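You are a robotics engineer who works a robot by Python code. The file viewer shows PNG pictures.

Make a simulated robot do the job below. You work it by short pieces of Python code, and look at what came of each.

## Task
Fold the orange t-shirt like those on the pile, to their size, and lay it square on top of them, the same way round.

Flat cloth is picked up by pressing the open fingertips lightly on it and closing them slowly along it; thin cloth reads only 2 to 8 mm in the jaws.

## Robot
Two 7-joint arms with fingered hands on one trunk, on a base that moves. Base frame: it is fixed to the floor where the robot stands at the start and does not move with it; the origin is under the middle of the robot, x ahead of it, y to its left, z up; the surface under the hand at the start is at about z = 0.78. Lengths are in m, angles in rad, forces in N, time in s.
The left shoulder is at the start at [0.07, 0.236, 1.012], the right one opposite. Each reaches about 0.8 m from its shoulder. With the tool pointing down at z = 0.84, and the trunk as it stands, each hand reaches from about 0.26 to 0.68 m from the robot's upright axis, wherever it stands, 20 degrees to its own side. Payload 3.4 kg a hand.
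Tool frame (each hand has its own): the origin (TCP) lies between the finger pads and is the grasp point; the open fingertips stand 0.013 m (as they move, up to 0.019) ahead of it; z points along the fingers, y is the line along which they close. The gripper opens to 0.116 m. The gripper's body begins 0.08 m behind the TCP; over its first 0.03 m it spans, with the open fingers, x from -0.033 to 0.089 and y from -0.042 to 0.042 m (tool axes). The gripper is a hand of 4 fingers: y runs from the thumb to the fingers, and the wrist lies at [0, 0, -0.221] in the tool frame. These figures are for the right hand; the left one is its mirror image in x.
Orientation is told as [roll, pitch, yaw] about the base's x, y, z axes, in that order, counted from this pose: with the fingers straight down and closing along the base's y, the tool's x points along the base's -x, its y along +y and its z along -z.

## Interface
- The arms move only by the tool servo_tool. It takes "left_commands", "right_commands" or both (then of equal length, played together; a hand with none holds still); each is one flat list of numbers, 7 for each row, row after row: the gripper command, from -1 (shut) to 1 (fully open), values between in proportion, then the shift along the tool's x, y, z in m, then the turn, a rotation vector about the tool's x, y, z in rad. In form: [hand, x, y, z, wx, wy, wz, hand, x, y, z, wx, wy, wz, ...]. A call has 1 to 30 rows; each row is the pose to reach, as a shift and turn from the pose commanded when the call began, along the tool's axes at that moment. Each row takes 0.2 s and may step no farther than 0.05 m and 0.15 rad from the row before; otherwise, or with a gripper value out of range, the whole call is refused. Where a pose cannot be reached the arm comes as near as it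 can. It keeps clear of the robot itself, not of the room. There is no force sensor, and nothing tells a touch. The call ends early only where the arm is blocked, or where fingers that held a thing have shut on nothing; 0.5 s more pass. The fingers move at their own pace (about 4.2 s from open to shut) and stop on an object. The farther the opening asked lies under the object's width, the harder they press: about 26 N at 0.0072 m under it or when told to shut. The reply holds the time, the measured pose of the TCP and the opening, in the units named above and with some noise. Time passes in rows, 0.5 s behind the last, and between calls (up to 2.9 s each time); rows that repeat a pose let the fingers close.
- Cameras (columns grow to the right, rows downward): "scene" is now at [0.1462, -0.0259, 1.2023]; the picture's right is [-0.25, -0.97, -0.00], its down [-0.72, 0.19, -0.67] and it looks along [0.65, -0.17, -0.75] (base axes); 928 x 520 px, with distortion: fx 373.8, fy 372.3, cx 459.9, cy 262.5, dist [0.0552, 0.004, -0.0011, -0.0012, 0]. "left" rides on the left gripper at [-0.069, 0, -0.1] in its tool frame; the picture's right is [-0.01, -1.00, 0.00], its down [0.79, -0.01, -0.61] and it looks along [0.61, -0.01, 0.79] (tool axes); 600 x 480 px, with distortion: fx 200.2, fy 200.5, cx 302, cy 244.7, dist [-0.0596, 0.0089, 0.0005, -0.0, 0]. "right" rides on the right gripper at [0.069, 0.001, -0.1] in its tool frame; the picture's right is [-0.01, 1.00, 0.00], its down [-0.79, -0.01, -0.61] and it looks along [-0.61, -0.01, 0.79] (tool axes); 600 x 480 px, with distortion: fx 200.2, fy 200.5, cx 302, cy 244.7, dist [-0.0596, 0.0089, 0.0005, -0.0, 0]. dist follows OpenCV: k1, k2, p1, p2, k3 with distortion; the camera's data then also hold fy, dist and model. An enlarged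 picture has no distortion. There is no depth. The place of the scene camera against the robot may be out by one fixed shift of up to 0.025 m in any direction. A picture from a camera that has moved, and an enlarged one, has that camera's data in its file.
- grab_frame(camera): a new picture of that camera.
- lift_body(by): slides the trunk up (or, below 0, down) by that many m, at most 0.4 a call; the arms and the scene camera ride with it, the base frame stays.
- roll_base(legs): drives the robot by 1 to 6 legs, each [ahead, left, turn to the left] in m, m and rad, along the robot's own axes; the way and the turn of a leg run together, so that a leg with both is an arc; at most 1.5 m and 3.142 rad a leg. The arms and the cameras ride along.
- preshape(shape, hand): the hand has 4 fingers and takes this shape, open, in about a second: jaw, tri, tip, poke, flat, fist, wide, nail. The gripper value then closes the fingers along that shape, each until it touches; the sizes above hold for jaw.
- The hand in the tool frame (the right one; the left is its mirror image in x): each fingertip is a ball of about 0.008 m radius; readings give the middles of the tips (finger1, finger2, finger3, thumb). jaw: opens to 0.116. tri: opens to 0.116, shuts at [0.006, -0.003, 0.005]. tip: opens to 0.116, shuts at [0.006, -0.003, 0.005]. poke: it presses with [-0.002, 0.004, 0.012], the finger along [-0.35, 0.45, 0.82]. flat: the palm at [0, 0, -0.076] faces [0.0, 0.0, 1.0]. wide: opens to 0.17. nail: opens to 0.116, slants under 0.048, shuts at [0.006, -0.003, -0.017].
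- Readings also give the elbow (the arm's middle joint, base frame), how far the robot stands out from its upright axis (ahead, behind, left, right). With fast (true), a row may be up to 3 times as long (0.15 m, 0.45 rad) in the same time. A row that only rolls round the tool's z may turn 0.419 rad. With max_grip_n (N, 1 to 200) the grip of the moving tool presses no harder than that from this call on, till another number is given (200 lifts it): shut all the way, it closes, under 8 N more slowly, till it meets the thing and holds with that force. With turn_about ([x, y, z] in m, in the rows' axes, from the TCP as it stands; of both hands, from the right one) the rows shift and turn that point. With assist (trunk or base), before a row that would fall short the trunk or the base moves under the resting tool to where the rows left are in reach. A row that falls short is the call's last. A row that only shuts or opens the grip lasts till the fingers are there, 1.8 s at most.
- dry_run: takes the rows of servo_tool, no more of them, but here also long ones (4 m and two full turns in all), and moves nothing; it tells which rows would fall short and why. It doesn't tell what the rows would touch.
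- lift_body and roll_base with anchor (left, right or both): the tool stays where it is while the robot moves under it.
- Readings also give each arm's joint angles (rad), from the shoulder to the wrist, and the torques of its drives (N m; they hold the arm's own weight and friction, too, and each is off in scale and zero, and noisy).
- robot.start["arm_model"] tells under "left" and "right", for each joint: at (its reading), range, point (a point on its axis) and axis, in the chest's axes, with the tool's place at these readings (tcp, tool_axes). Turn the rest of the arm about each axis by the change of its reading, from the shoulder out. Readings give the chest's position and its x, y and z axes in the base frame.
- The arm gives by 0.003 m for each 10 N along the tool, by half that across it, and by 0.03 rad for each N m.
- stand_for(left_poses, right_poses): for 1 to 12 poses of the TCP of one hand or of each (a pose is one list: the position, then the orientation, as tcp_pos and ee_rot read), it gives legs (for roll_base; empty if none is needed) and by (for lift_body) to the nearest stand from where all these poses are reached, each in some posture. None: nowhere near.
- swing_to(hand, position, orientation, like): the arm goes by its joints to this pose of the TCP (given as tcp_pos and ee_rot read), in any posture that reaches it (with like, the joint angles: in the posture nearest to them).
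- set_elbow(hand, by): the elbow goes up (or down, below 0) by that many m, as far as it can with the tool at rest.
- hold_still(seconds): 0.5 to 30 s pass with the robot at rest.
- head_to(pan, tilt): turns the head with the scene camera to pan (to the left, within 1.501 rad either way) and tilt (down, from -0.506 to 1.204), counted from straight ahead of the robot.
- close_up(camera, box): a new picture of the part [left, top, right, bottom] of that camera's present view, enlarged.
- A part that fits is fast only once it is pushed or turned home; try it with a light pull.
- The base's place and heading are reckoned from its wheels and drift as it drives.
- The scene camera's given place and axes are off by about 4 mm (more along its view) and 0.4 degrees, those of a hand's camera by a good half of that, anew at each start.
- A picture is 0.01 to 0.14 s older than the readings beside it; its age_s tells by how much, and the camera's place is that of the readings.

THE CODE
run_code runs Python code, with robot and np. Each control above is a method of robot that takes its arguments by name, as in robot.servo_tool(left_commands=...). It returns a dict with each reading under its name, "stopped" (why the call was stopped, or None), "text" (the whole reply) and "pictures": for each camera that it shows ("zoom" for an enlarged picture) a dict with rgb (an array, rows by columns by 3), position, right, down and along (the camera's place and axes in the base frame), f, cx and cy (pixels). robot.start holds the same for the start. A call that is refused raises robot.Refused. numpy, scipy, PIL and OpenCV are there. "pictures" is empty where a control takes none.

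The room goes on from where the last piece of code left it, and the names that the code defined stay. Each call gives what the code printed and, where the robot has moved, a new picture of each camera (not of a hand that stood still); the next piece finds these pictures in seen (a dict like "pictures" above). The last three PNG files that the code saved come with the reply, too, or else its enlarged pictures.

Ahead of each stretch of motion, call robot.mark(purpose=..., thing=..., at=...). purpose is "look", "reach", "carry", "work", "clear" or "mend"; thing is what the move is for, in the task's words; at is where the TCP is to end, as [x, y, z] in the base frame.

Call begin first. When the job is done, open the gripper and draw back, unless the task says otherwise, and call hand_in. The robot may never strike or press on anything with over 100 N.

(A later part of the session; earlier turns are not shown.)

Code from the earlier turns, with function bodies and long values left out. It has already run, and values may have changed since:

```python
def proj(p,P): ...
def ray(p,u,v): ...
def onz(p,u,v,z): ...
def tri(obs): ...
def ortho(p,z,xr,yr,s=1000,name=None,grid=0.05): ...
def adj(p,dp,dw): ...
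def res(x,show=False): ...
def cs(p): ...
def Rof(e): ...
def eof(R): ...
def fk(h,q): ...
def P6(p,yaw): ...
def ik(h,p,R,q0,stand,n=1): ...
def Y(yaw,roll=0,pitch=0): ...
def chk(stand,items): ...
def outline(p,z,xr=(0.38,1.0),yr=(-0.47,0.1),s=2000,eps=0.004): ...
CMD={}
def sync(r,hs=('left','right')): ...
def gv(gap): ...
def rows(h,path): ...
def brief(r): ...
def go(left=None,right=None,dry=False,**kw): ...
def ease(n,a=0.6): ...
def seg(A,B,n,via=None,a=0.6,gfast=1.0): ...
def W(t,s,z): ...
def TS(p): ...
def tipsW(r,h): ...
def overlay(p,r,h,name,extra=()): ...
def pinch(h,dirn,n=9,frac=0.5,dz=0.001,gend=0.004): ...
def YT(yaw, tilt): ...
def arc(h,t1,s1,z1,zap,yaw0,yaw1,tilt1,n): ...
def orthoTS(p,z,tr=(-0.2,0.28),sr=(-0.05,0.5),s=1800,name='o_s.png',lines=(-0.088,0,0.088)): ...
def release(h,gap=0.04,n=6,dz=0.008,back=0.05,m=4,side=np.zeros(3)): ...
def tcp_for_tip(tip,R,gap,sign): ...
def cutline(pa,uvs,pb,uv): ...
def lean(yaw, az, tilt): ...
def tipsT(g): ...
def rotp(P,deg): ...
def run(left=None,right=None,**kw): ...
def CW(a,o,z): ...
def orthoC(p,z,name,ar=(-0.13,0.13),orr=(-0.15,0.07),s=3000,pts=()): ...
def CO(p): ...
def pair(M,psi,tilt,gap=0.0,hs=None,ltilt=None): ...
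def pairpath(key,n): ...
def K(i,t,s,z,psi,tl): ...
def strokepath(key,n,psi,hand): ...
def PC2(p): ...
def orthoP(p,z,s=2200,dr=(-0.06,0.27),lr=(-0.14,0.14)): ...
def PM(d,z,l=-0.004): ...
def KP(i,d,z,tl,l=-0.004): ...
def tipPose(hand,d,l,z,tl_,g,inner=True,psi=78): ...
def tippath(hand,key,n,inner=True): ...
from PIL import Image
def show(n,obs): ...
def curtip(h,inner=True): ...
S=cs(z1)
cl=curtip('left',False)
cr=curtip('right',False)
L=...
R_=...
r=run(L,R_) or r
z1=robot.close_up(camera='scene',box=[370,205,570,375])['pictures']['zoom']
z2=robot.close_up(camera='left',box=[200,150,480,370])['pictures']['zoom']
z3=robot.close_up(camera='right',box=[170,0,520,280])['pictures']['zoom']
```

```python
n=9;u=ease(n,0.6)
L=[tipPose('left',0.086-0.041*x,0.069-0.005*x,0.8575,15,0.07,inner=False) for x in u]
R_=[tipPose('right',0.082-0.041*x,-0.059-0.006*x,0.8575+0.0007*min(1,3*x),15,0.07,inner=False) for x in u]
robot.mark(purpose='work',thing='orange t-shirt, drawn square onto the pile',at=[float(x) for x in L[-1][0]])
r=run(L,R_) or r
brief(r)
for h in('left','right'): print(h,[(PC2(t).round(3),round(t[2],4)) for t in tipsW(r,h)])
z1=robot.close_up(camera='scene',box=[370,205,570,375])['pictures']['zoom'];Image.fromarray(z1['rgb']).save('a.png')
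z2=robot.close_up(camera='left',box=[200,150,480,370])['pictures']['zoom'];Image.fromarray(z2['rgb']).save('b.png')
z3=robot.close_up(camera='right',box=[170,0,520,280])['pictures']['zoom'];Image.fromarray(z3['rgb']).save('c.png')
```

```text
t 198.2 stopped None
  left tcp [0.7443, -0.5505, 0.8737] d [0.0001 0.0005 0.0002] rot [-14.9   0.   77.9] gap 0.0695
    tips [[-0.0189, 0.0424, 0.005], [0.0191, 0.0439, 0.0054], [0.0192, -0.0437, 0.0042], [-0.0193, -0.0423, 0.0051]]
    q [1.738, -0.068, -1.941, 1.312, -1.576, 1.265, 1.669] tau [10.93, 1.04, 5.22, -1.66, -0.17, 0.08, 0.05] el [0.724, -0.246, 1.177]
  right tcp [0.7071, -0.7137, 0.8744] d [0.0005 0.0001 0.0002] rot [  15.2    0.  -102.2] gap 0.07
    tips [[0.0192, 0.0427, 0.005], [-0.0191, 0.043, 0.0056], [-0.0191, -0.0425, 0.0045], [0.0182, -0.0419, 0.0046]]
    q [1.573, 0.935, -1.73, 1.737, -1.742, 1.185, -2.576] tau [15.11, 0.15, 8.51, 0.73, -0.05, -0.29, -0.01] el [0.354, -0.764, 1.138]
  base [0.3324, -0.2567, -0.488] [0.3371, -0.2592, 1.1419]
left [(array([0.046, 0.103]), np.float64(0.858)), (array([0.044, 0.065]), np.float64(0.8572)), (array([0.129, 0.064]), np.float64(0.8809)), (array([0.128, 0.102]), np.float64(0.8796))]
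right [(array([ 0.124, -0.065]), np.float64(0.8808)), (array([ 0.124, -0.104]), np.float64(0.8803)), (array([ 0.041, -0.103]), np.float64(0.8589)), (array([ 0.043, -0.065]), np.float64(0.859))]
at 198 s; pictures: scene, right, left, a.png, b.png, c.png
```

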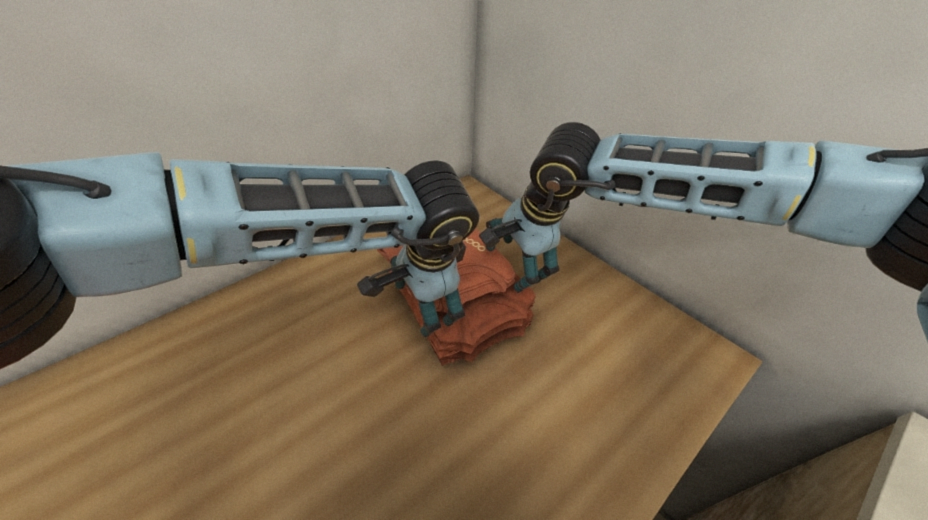

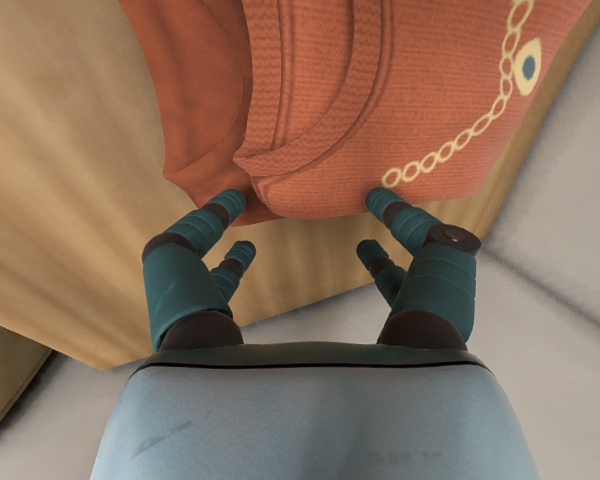

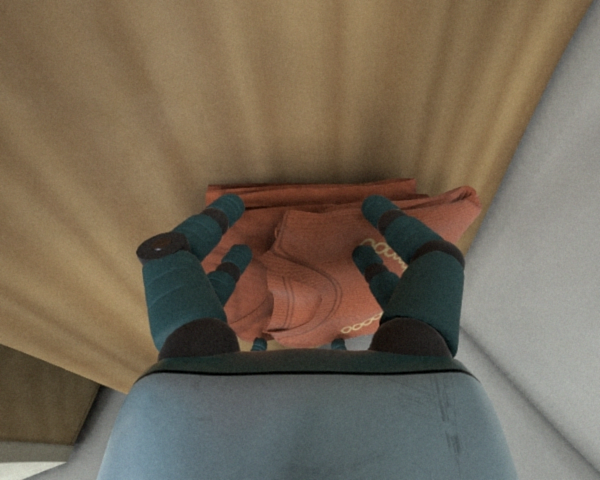

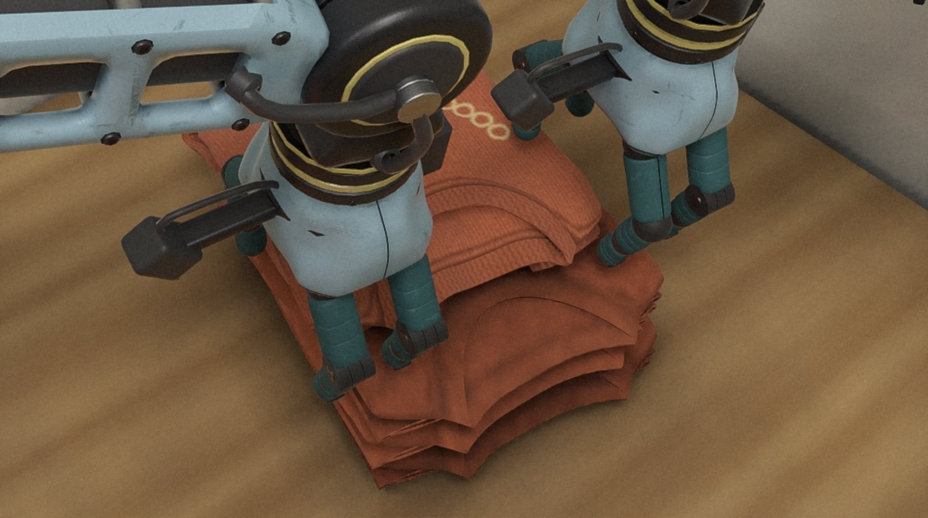

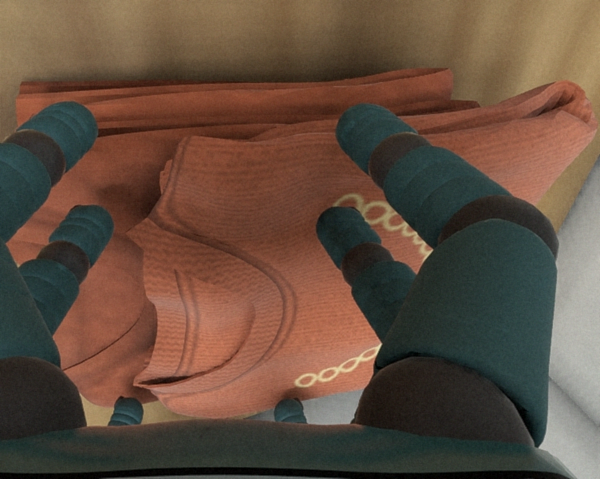

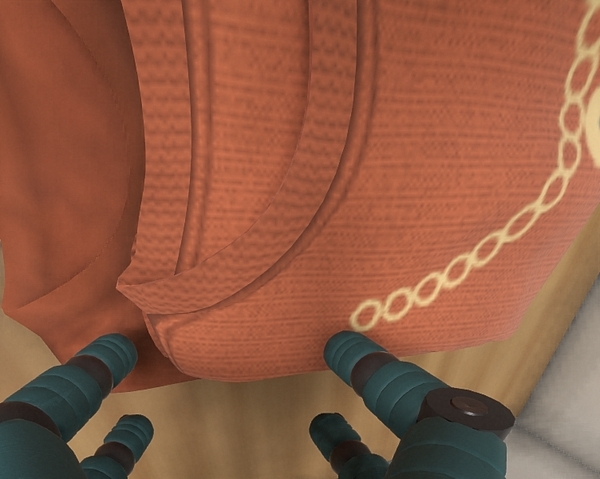

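```python
cl=curtip('left');cr=curtip('right');print(np.round(cl,4),np.round(cr,4))
L=tippath('left',[[0,*cl,15,0.07],[3,0.124,0.064,0.868,4,0.07],[6,0.122,0.064,0.8585,-4,0.07],[7,0.122,0.064,0.857,-4,0.07]],7)
R_=tippath('right',[[0,*cr,15,0.07],[3,0.121,-0.062,0.868,4,0.07],[6,0.120,-0.060,0.859,-4,0.07],[7,0.120,-0.060,0.8575,-4,0.07]],7)
n=9;u=ease(n,0.6)
L+=[tipPose('left',0.122-0.036*x,0.064-0.003*x,0.857,-4,0.07) for x in u]
R_+=[tipPose('right',0.120-0.036*x,-0.060-0.003*x,0.8575,-4,0.07) for x in u]
robot.mark(purpose='mend',thing='orange t-shirt, drawn square onto the pile',at=[float(x) for x in L[-1][0]])
r=run(L,R_) or r
brief(r)
for h in('left','right'): print(h,[(PC2(t).round(3),round(t[2],4)) for t in tipsW(r,h)])
def looks():
    global z1,z2,z3,S
    z1=robot.close_up(camera='scene',box=[370,205,570,375])['pictures']['zoom'];Image.fromarray(z1['rgb']).save('a.png')
    z2=robot.close_up(camera='left',box=[200,150,480,370])['pictures']['zoom'];Image.fromarray(z2['rgb']).save('b.png')
    z3=robot.close_up(camera='right',box=[170,0,520,280])['pictures']['zoom'];Image.fromarray(z3['rgb']).save('c.png');S=cs(z1)
looks()
```

```text
[0.1281 0.0633 0.8798] [ 0.1241 -0.0657  0.8805]
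t 201.7 stopped None
  left tcp [0.7038, -0.5447, 0.8661] d [0.001  0.0002 0.0011] rot [ 3.7  0.1 78.1] gap 0.0694
    tips [[-0.0189, 0.0424, 0.005], [0.0191, 0.0439, 0.0054], [0.0186, -0.0418, 0.0052], [-0.0193, -0.0423, 0.0051]]
    q [1.627, -0.059, -1.826, 1.18, -1.354, 1.354, 1.482] tau [9.72, 0.16, 4.82, -0.36, 0.55, 0.02, 0.03] el [0.726, -0.246, 1.15]
  right tcp [0.6695, -0.7027, 0.867] d [0.0013 0.0005 0.0015] rot [-3.500e+00  1.000e-01 -1.022e+02] gap 0.0699
    tips [[0.0189, 0.042, 0.0048], [-0.0191, 0.043, 0.0056], [-0.0191, -0.0425, 0.0045], [0.0182, -0.0419, 0.0046]]
    q [1.574, 0.826, -1.731, 1.58, -1.543, 1.463, -2.665] tau [14.57, 0.29, 6.52, 0.66, 0.17, 0.67, 0.03] el [0.383, -0.755, 1.138]
  base [0.3324, -0.2567, -0.488] [0.3375, -0.2588, 1.1419]
left [(array([0.002, 0.1  ]), np.float64(0.8638)), (array([0.   , 0.062]), np.float64(0.8636)), (array([0.086, 0.062]), np.float64(0.8582)), (array([0.087, 0.1  ]), np.float64(0.8582))]
right [(array([ 0.084, -0.062]), np.float64(0.8597)), (array([ 0.085, -0.1  ]), np.float64(0.8588)), (array([-0.   , -0.099]), np.float64(0.8651)), (array([ 0.001, -0.062]), np.float64(0.865))]
at 202 s; pictures: scene, right, left, a.png, b.png, c.png
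```

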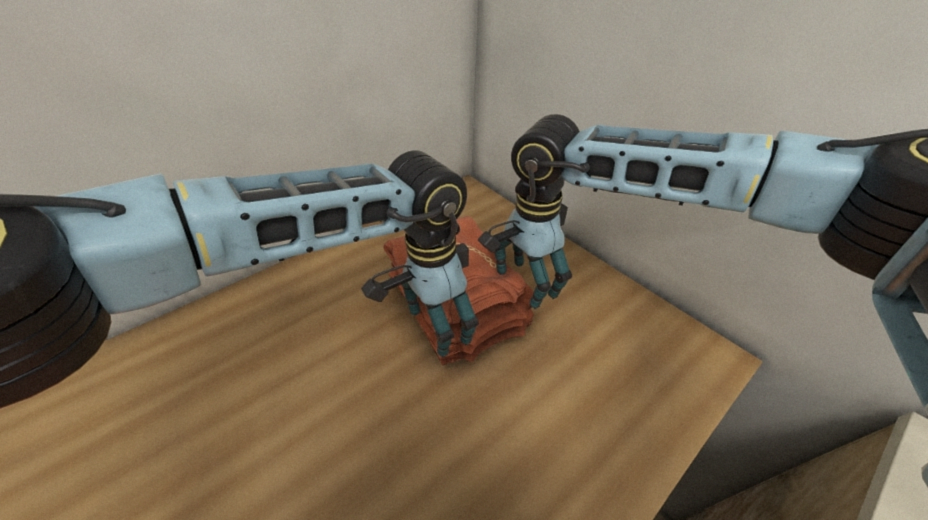

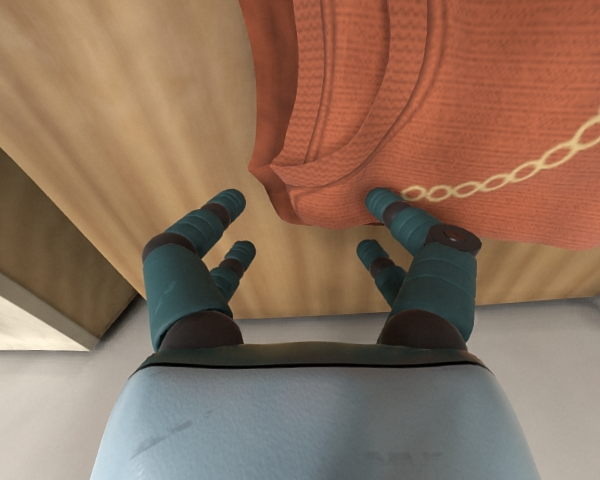

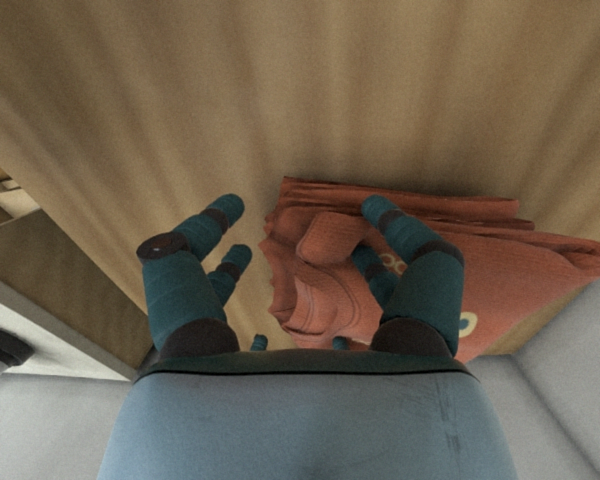

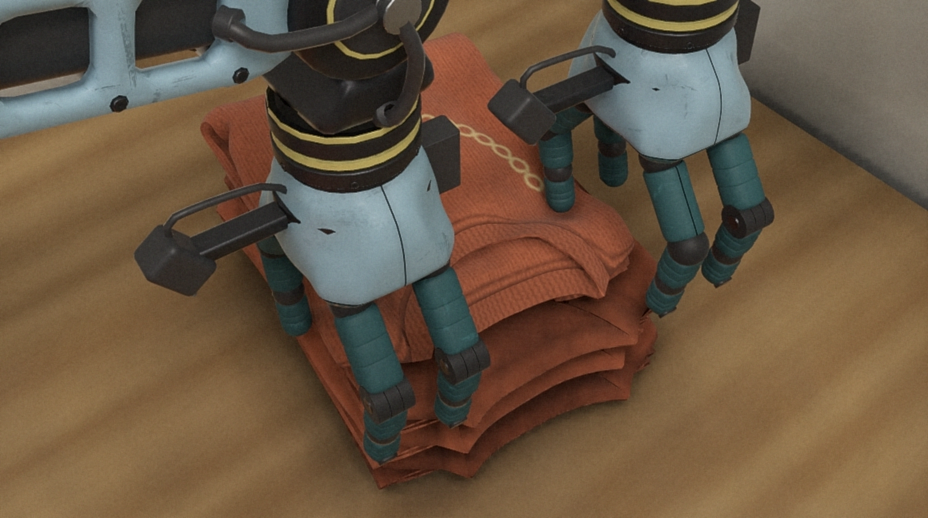

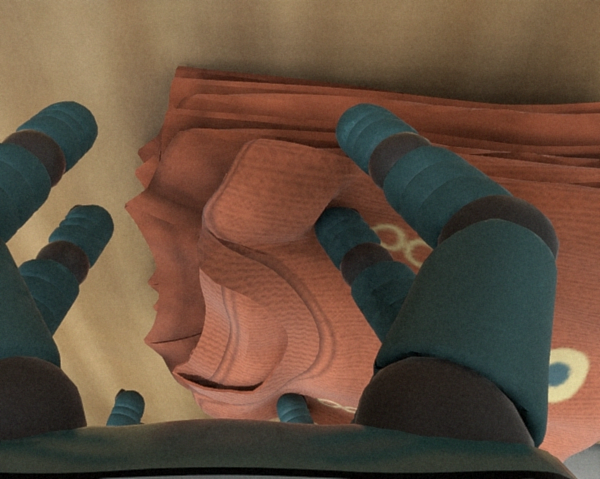

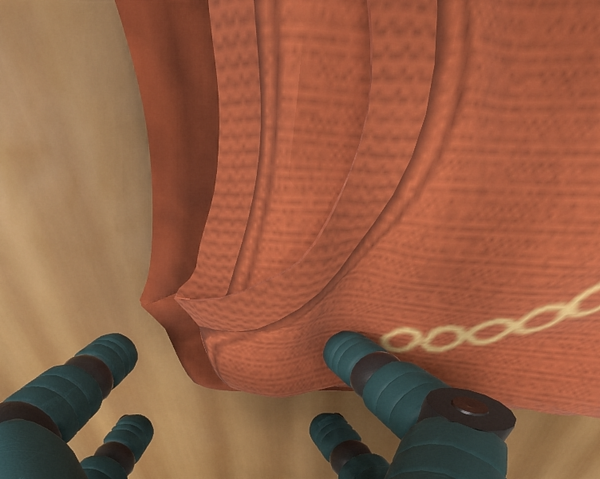

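```python
gl=seen['left'];gr=seen['right']
show('collar tip R',[(S,603,297),(z3,175,297),(z2,176,372)])
show('necklace R',[(S,535,182),(z3,402,341)])
show('collar tip L',[(S,400,362),(z2,200,232)])
show('pile collar tip R',[(S,637,343),(z3,141,301),(z2,146,341)])
z4=robot.close_up(camera='left',box=[420,160,600,340])['pictures']['zoom'];Image.fromarray(z4['rgb']).save('b.png')
z5=robot.close_up(camera='right',box=[420,100,600,280])['pictures']['zoom'];Image.fromarray(z5['rgb']).save('c.png')
z6=robot.close_up(camera='scene',box=[370,205,500,300])['pictures']['zoom'];Image.fromarray(z6['rgb']).save('a.png')
for n,uv in [('foldL',(203,125)),('foldL2',(215,107)),('foldR',(466,35)),('foldR2',(430,42))]:
    print(n,[(PC2(onz(S,*uv,z)).round(3)) for z in (0.845,0.855,0.865,0.875,0.885)])
for n,uv in [('pile far',(519,200)),('pile far',(534,222)),('fold',(599,245)),('fold',(599,270)),('fold',(540,305))]:
    print(n,[(PC2(onz(gl,*uv,z)).round(3)) for z in (0.825,0.835,0.845,0.855,0.865,0.875,0.885)])
```

```text
collar tip R [ 0.024 -0.042] 0.855 [array([ 1.8, -1.2]), array([ 0.3, -2.8]), array([ 0. , -0.5])]
necklace R [ 0.106 -0.057] 0.859 [array([1.6, 0.2]), array([ 2.5, -1.9])]
collar tip L [0.038 0.07 ] 0.87 [array([ 2.7, -8.3]), array([ -6.2, -11.8])]
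pile collar tip R [ 0.003 -0.051] 0.833 [array([ 0.2, -0.5]), array([-0.7, -0.3]), array([ 0.4, -0.4])]
foldL [array([0.26 , 0.079]), array([0.249, 0.082]), array([0.239, 0.085]), array([0.228, 0.088]), array([0.218, 0.092])]
foldL2 [array([0.271, 0.066]), array([0.26, 0.07]), array([0.249, 0.073]), array([0.239, 0.076]), array([0.228, 0.08 ])]
foldR [array([ 0.25 , -0.104]), array([ 0.24 , -0.097]), array([ 0.229, -0.09 ]), array([ 0.219, -0.083]), array([ 0.209, -0.075])]
foldR2 [array([ 0.256, -0.08 ]), array([ 0.246, -0.073]), array([ 0.235, -0.067]), array([ 0.225, -0.06 ]), array([ 0.214, -0.053])]
pile far [array([0.203, 0.092]), array([0.193, 0.096]), array([0.182, 0.1  ]), array([0.171, 0.104]), array([0.16 , 0.108]), array([0.149, 0.112]), array([0.138, 0.117])]
pile far [array([0.228, 0.074]), array([0.215, 0.08 ]), array([0.202, 0.085]), array([0.19, 0.09]), array([0.177, 0.096]), array([0.165, 0.101]), array([0.152, 0.106])]
fold [array([0.299, 0.055]), array([0.282, 0.062]), array([0.264, 0.068]), array([0.246, 0.075]), array([0.229, 0.082]), array([0.211, 0.089]), array([0.194, 0.095])]
fold [array([0.326, 0.026]), array([0.306, 0.035]), array([0.287, 0.044]), array([0.267, 0.053]), array([0.248, 0.061]), array([0.228, 0.07 ]), array([0.209, 0.079])]
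fold [array([ 0.31 , -0.029]), array([ 0.291, -0.017]), array([ 0.273, -0.004]), array([0.254, 0.009]), array([0.236, 0.021]), array([0.218, 0.034]), array([0.199, 0.047])]
at 202 s; pictures: b.png, c.png, a.png
```

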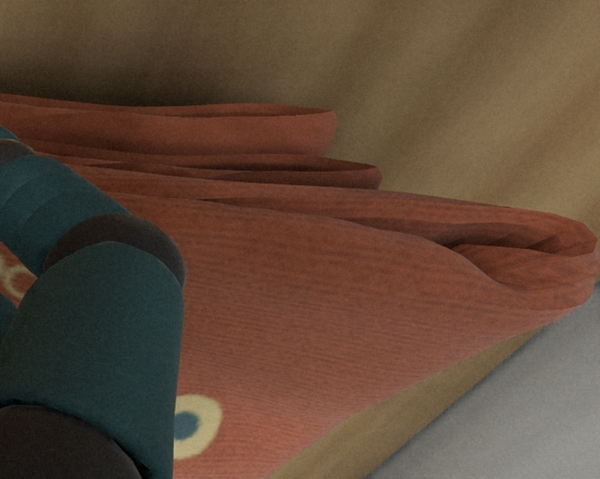

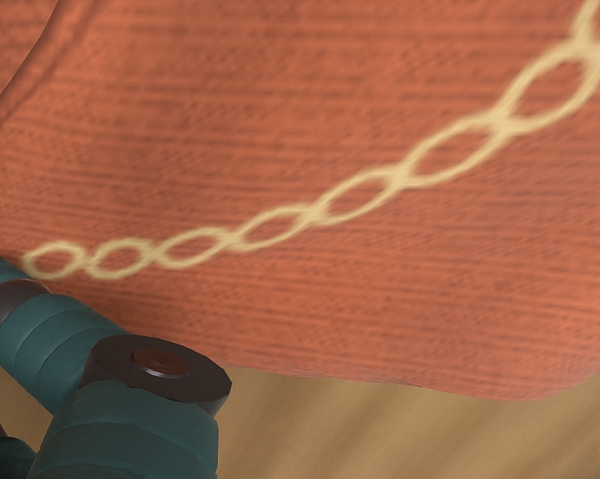

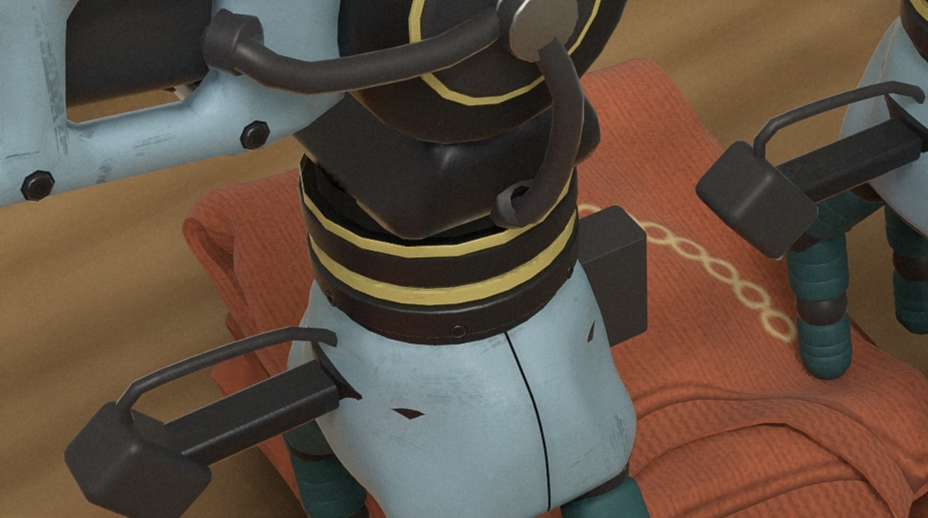

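```python
S6=cs(z6)
show('fold L tip',[(S6,184,225),(z4,595,238)])
show('fold L top',[(S6,210,192),(z4,590,300)])
show('fold R',[(S6,648,60),(z5,560,396)])
show('fold R2',[(S6,648,60),(z5,599,375)])
show('pile far L top',[(S6,226,318),(z4,381,175)])
show('pile far L low',[(S6,212,372),(z4,335,115)])
for uv in [(300,360),(400,382),(500,399),(560,394),(598,372)]:
    b=cutline(S6,[(590,75),(625,58),(650,60),(680,90),(720,150),(760,205),(800,260)],z5,uv);print(uv,round(b[0],1),PC2(b[1]).round(3),b[1][2].round(3))
```

```text
fold L tip [0.231 0.085] 0.87 [array([11.5,  0.9]), array([26.5, -9.3])]
fold L top [0.23  0.075] 0.879 [array([13.2,  2.3]), array([32.5, -7.5])]
fold R [ 0.234 -0.089] 0.863 [array([ 0.6, -0.6]), array([ 0.5, -1.5])]
fold R2 [ 0.223 -0.079] 0.873 [array([-4.6,  4.8]), array([-0.2, 10.1])]
pile far L top [0.211 0.083] 0.843 [array([10.7,  3.7]), array([20.2, -5.9])]
pile far L low [0.21  0.092] 0.822 [array([10.4,  3.9]), array([17.9, -6.2])]
(300, 360) 0.6 [ 0.144 -0.066] 0.885
(400, 382) 0.2 [ 0.202 -0.089] 0.859
(500, 399) 3.9 [ 0.204 -0.082] 0.874
(560, 394) 0.3 [ 0.234 -0.089] 0.863
(598, 372) 0.8 [ 0.243 -0.085] 0.86
at 202 s; pictures: none, as the robot has not moved
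```

```python
n=6;u=ease(n,0.6)
L=[tipPose('left',0.086-0.020*x,0.061-0.001*x,0.857-0.0004*x,-4,0.07) for x in u]
R_=[tipPose('right',0.084-0.019*x,-0.063-0.001*x,0.8575-0.0002*x,-4,0.07) for x in u]
robot.mark(purpose='work',thing='orange t-shirt, drawn square onto the pile',at=[float(x) for x in L[-1][0]])
r=run(L,R_) or r
brief(r)
for h in('left','right'): print(h,[(PC2(t).round(3),round(t[2],4)) for t in tipsW(r,h)])
looks()
```

```text
t 203.5 stopped None
  left tcp [0.6844, -0.5418, 0.8656] d [0.0014 0.0001 0.001 ] rot [ 3.6  0.2 78.1] gap 0.0699
    tips [[-0.0189, 0.0424, 0.005], [0.0191, 0.0439, 0.0054], [0.0185, -0.0431, 0.0046], [-0.0193, -0.0423, 0.0051]]
    q [1.635, -0.054, -1.829, 1.255, -1.363, 1.34, 1.55] tau [8.85, -0.64, 4.89, 0.0, 0.79, 0.04, -0.01] el [0.727, -0.245, 1.152]
  right tcp [0.6505, -0.6999, 0.867] d [0.0011 0.0005 0.0017] rot [  -3.5    0.2 -102.2] gap 0.07
    tips [[0.0185, 0.0423, 0.0052], [-0.0191, 0.043, 0.0056], [-0.0191, -0.0425, 0.0045], [0.0182, -0.0419, 0.0046]]
    q [1.576, 0.892, -1.735, 1.674, -1.555, 1.463, -2.637] tau [13.84, 0.2, 6.72, 0.72, 0.13, 0.61, 0.0] el [0.366, -0.761, 1.138]
  base [0.3324, -0.2567, -0.488] [0.3375, -0.2587, 1.1419]
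left [(array([-0.018,  0.099]), np.float64(0.8632)), (array([-0.019,  0.061]), np.float64(0.8631)), (array([0.068, 0.061]), np.float64(0.8584)), (array([0.067, 0.099]), np.float64(0.8578))]
right [(array([ 0.065, -0.064]), np.float64(0.8593)), (array([ 0.066, -0.101]), np.float64(0.8587)), (array([-0.02, -0.1 ]), np.float64(0.865)), (array([-0.019, -0.063]), np.float64(0.865))]
at 204 s; pictures: scene, right, left, a.png, b.png, c.png
```

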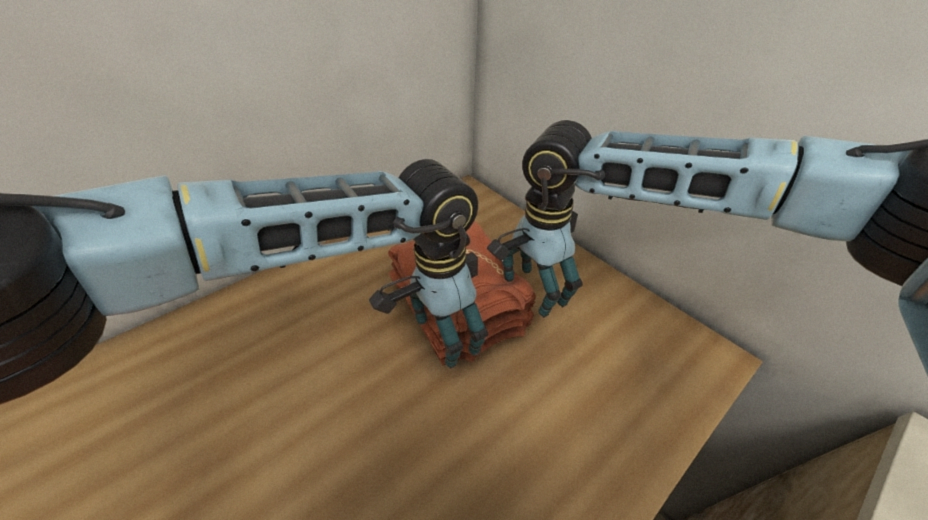

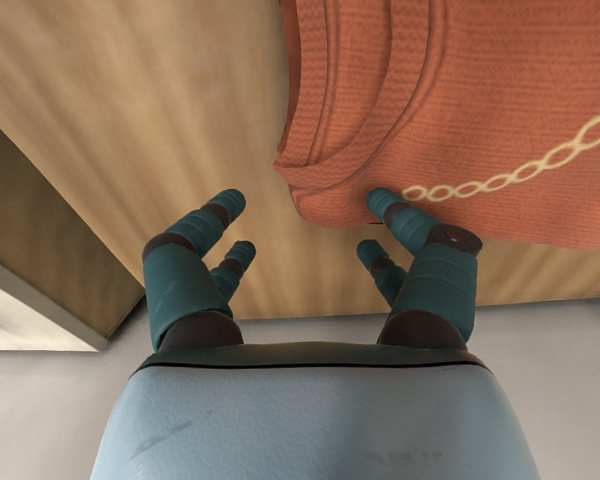

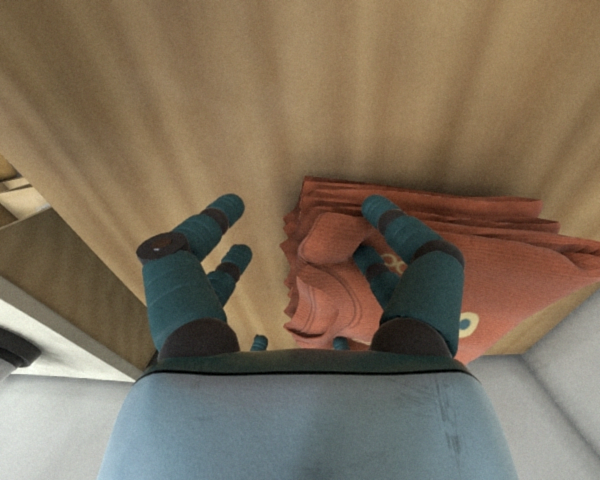

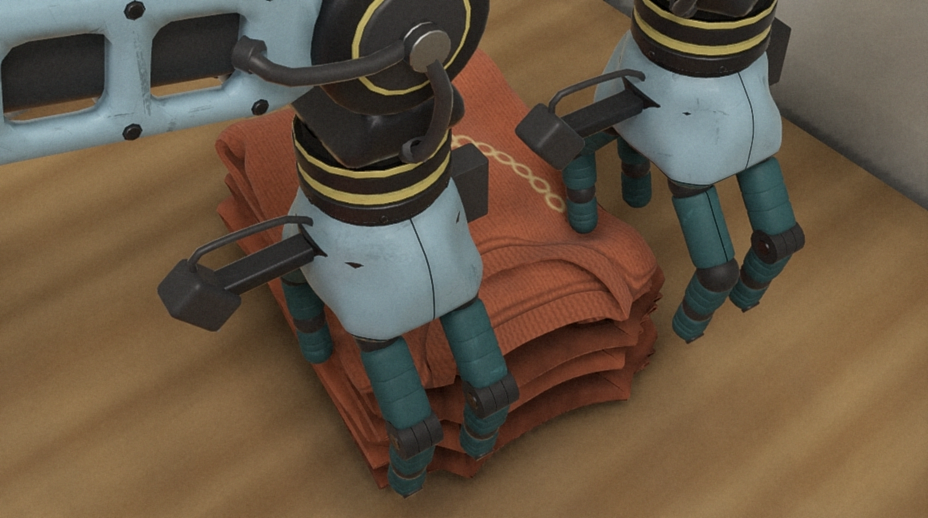

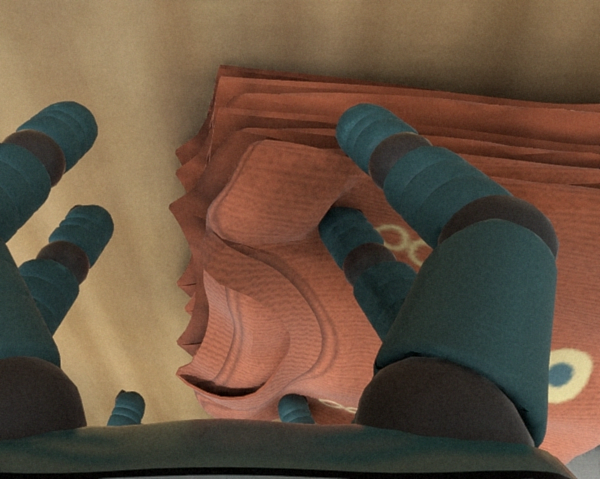

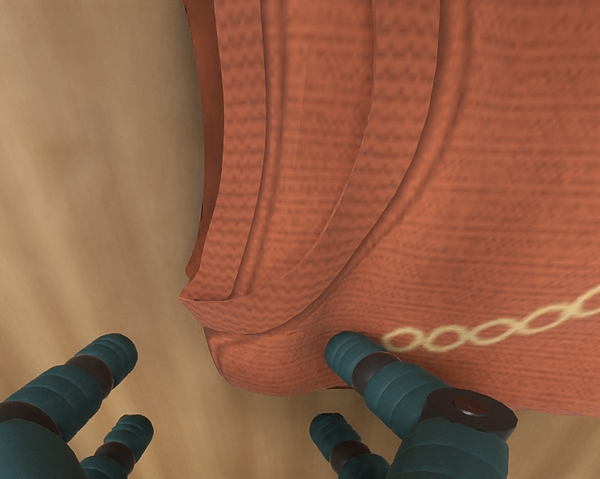

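```python
cl=curtip('left');cr=curtip('right')
L=tippath('left',[[0,*cl,-4,0.07],[2,cl[0]+0.001,cl[1],0.870,-4,0.074],[5,cl[0]+0.012,cl[1]+0.004,0.905,-2,0.09],[8,cl[0]+0.03,cl[1]+0.012,0.925,0,0.104]],8)
R_=tippath('right',[[0,*cr,-4,0.07],[2,cr[0]+0.001,cr[1],0.870,-4,0.074],[5,cr[0]+0.012,cr[1]-0.002,0.905,-2,0.09],[8,cr[0]+0.03,cr[1]-0.006,0.925,0,0.104]],8)
robot.mark(purpose='clear',thing='orange t-shirt',at=[float(x) for x in L[-1][0]])
r=run(L,R_) or r
brief(r)
looks()
```

```text
t 205.7 stopped None
  left tcp [0.6975, -0.5322, 0.9298] d [-0.0002  0.0003 -0.0002] rot [ 0.   0.2 78. ] gap 0.1056
    tips [[-0.0195, 0.0591, 0.0056], [0.0189, 0.0597, 0.005], [0.0191, -0.06, 0.0051], [-0.0181, -0.0604, 0.0051]]
    q [1.765, 0.014, -1.768, 1.354, -1.339, 1.422, 1.583] tau [10.92, 0.53, 5.51, -1.6, 0.05, 0.05, -0.04] el [0.734, -0.228, 1.19]
  right tcp [0.6603, -0.7083, 0.9304] d [-0.0002  0.0003  0.0004] rot [ 1.000e-01  0.000e+00 -1.021e+02] gap 0.1049
    tips [[0.0195, 0.0608, 0.0045], [-0.019, 0.0597, 0.0052], [-0.0191, -0.0611, 0.0048], [0.0183, -0.0601, 0.0047]]
    q [1.695, 0.918, -1.693, 1.693, -1.503, 1.534, -2.648] tau [15.93, -0.12, 8.29, 0.05, -0.03, -0.07, 0.02] el [0.358, -0.762, 1.162]
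  base [0.3324, -0.2567, -0.488] [0.3372, -0.2591, 1.1421]
at 206 s; pictures: scene, right, left, a.png, b.png, c.png
```

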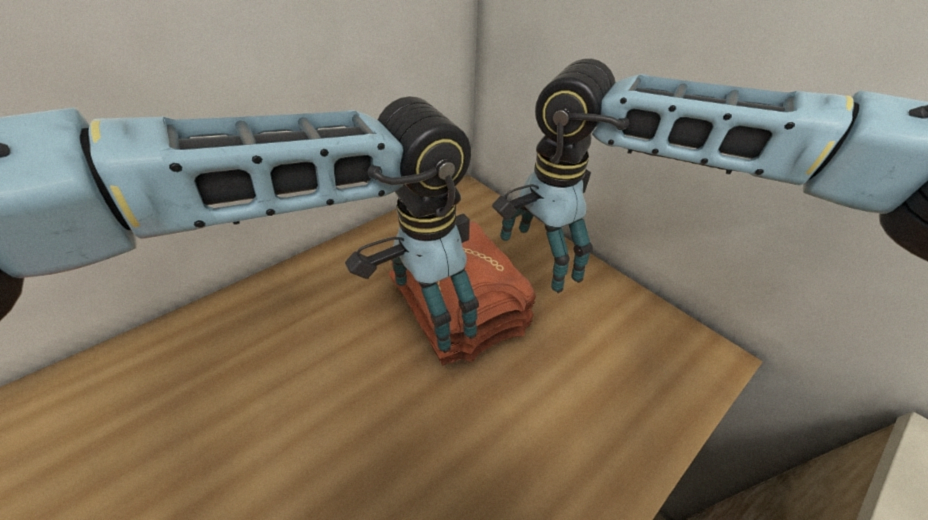

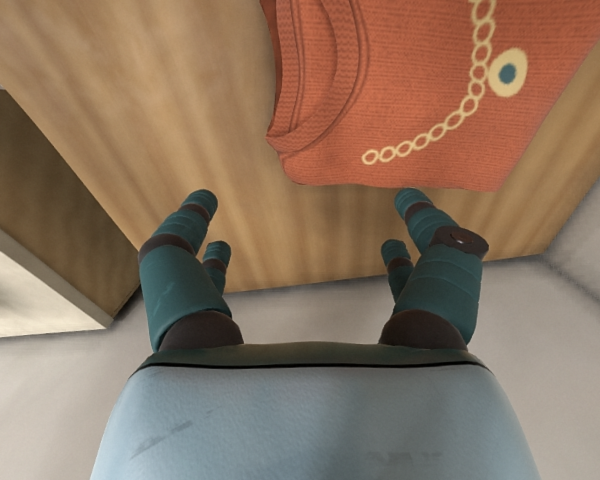

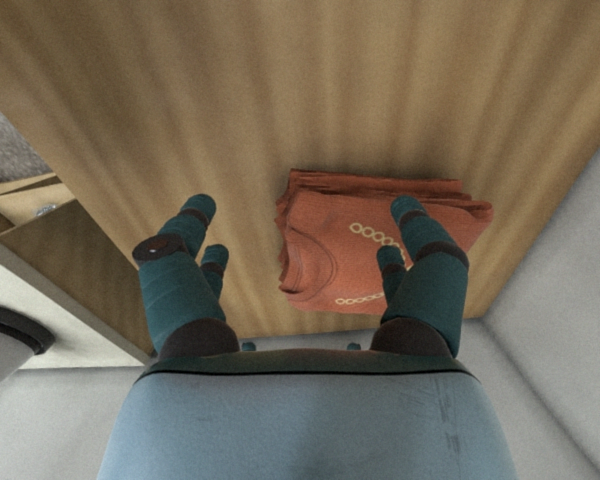

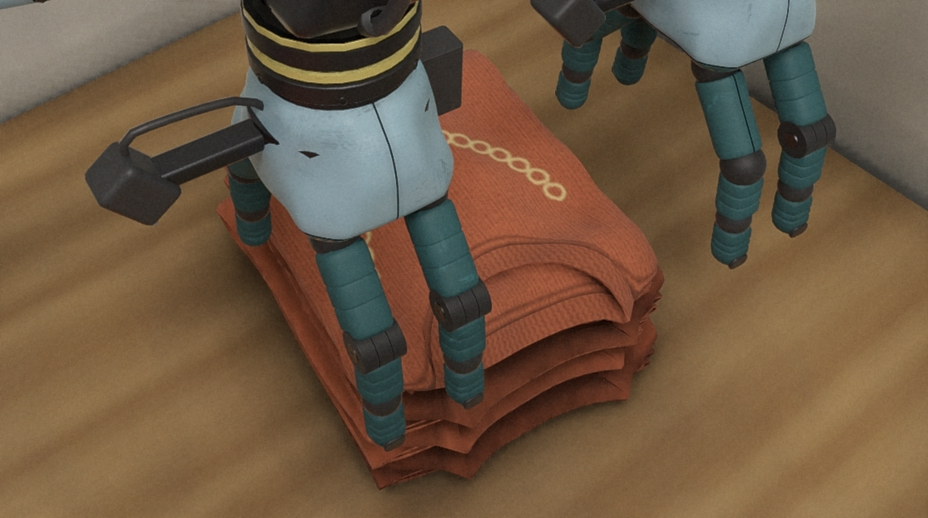

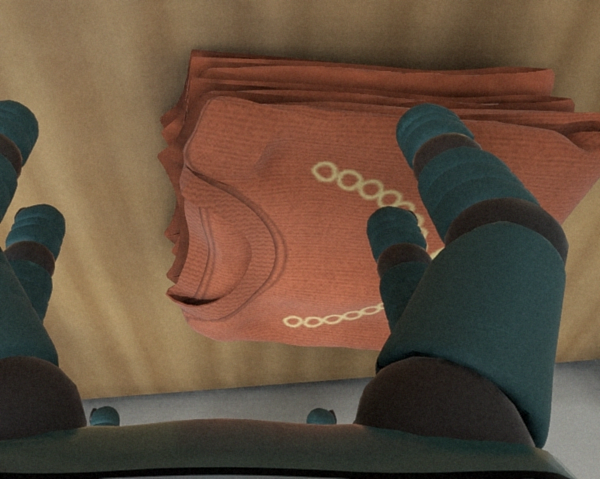

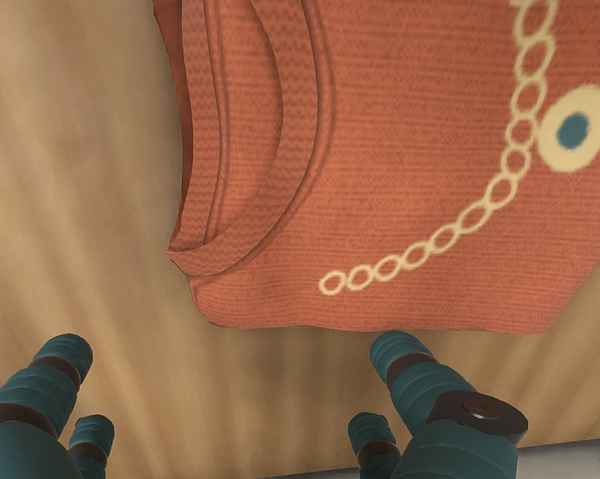

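```python
z4=robot.close_up(camera='left',box=[265,140,515,340])['pictures']['zoom']
z5=robot.close_up(camera='right',box=[250,0,600,280])['pictures']['zoom']
Image.fromarray(np.hstack([z4['rgb'],z5['rgb']])).save('a.png')
gl=seen['left'];gr=seen['right']
Image.fromarray(np.hstack([orthoP(gl,0.86,s=2000),orthoP(gr,0.86,s=2000),orthoP(cs(seen['scene']),0.86,s=2000)])).save('o.png')
show('collar tip R',[(S,627,320),(z3,168,252),(z2,167,291)])
show('necklace R',[(S,555,192),(z3,332,283),(z2,293,321)])
show('fold R',[(S,480,50),(z3,545,334)])
show('shoulder R',[(S,658,272),(z3,208,320),(z2,190,330)])
```

```text
collar tip R [ 0.005 -0.044] 0.854 [array([3. , 0.4]), array([-0.5, -3.1]), array([1.8, 0.3])]
necklace R [ 0.087 -0.058] 0.867 [array([3.1, 0. ]), array([-0.2, -3. ]), array([2.1, 0.2])]
fold R [ 0.211 -0.088] 0.867 [array([-0. ,  0.2]), array([0.3, 0.1])]
shoulder R [ 0.021 -0.077] 0.858 [array([ 4., -4.]), array([-5.5, -3.4]), array([ 4.3, -2.1])]
at 206 s; pictures: a.png, o.png
```

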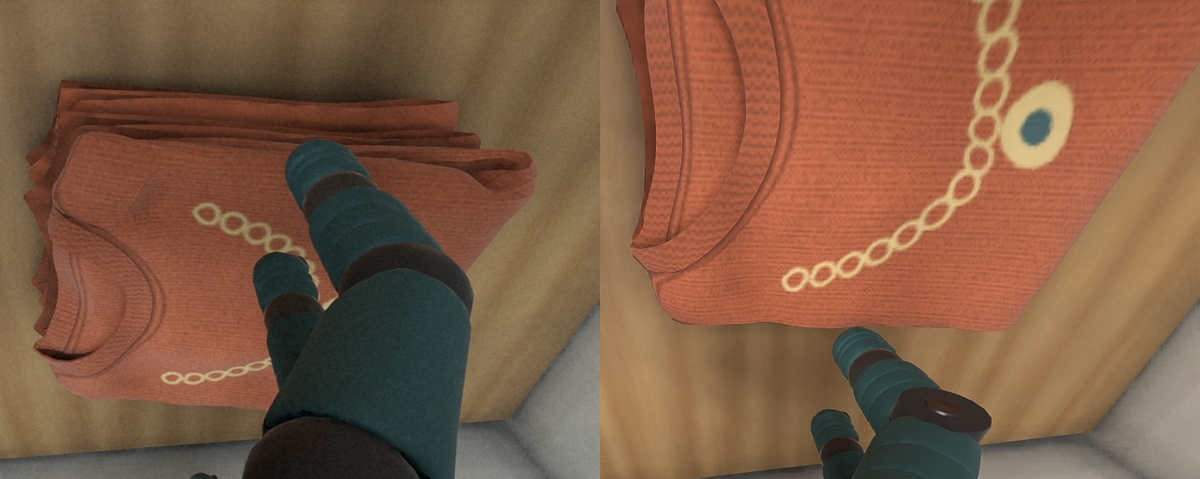

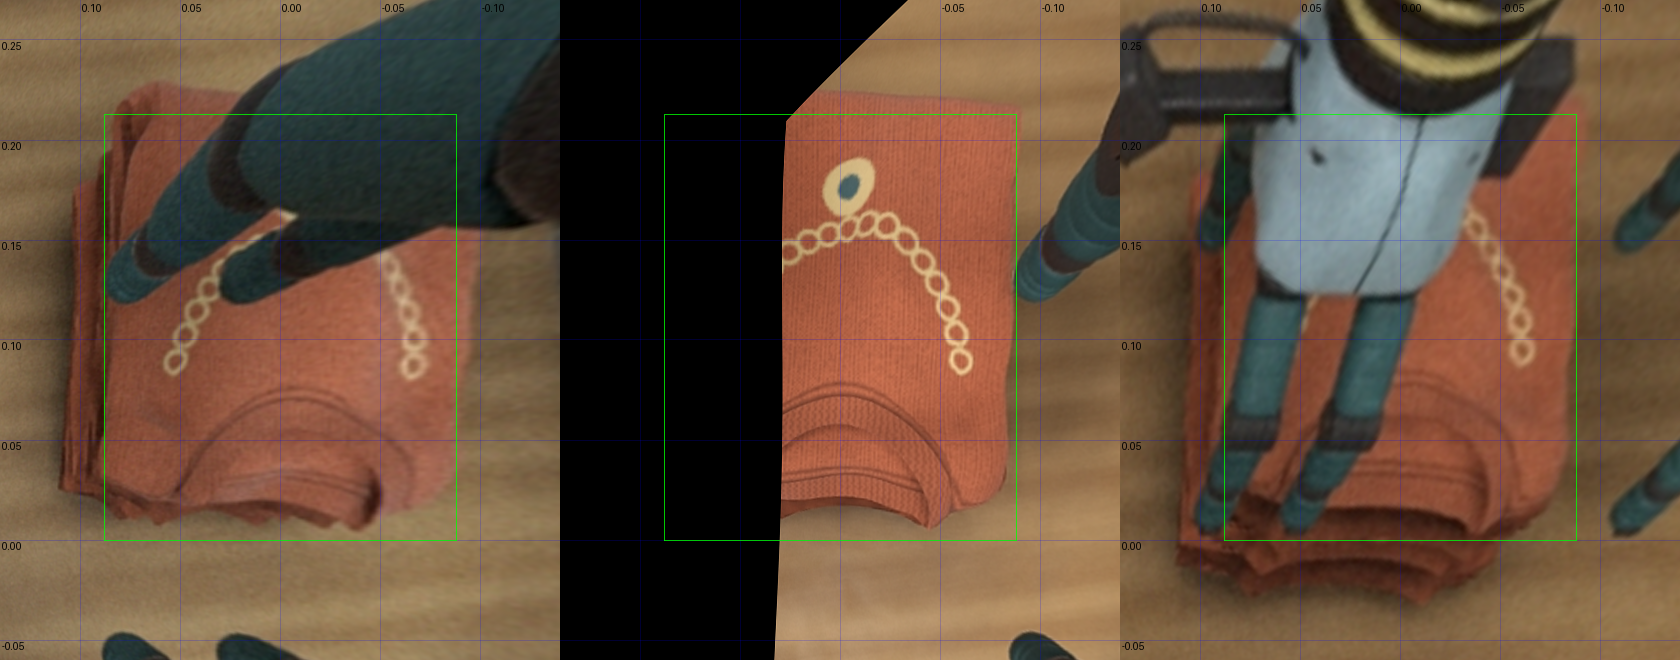

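```python
A=CMD['left'];B=[np.array([0.68,-0.37,1.02]),lean(70,160,0),0.116]
L=seg(A,B,10,via=A[0]+np.array([0,0.02,0.08]))
A=CMD['right'];B2=[np.array([0.64,-0.745,1.03]),A[1],0.116]
R_=seg(A,B2,10,via=A[0]+np.array([0,-0.005,0.07]))
robot.mark(purpose='clear',thing='orange t-shirt',at=[float(x) for x in B[0]])
r=run(L,R_) or r
brief(r)
z1=robot.close_up(camera='scene',box=[370,205,570,375])['pictures']['zoom'];Image.fromarray(z1['rgb']).save('a.png');S=cs(z1)
Image.fromarray(np.hstack([orthoP(seen['left'],0.86,s=2000),orthoP(seen['right'],0.86,s=2000),orthoP(S,0.86,s=2000)])).save('o.png')
```

```text
t 208.4 stopped None
  left tcp [0.68, -0.3691, 1.02] d [0.     0.0009 0.    ] rot [ 0.   0.3 70. ] gap 0.1153
    tips [[-0.0194, 0.0664, 0.0038], [0.0182, 0.0656, 0.0035], [0.0193, -0.0665, 0.0035], [-0.0189, -0.0663, 0.0053]]
    q [1.977, 0.583, -1.637, 2.061, -1.201, 1.548, 1.602] tau [7.97, -0.32, 5.45, -2.04, -0.01, 0.1, -0.02] el [0.765, -0.074, 1.237]
  right tcp [0.6399, -0.7444, 1.0305] d [-0.0001  0.0006  0.0005] rot [ 1.000e-01  0.000e+00 -1.022e+02] gap 0.1151
    tips [[0.0191, 0.0673, 0.004], [-0.0183, 0.0672, 0.004], [-0.0189, -0.066, 0.0043], [0.0188, -0.0664, 0.0053]]
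    q [1.84, 0.97, -1.588, 1.609, -1.412, 1.766, -2.765] tau [15.74, -1.25, 7.95, -0.3, 0.0, 0.0, -0.01] el [0.34, -0.763, 1.189]
  base [0.3324, -0.2567, -0.488] [0.3372, -0.2583, 1.1424]
at 208 s; pictures: scene, right, left, a.png, o.png
```

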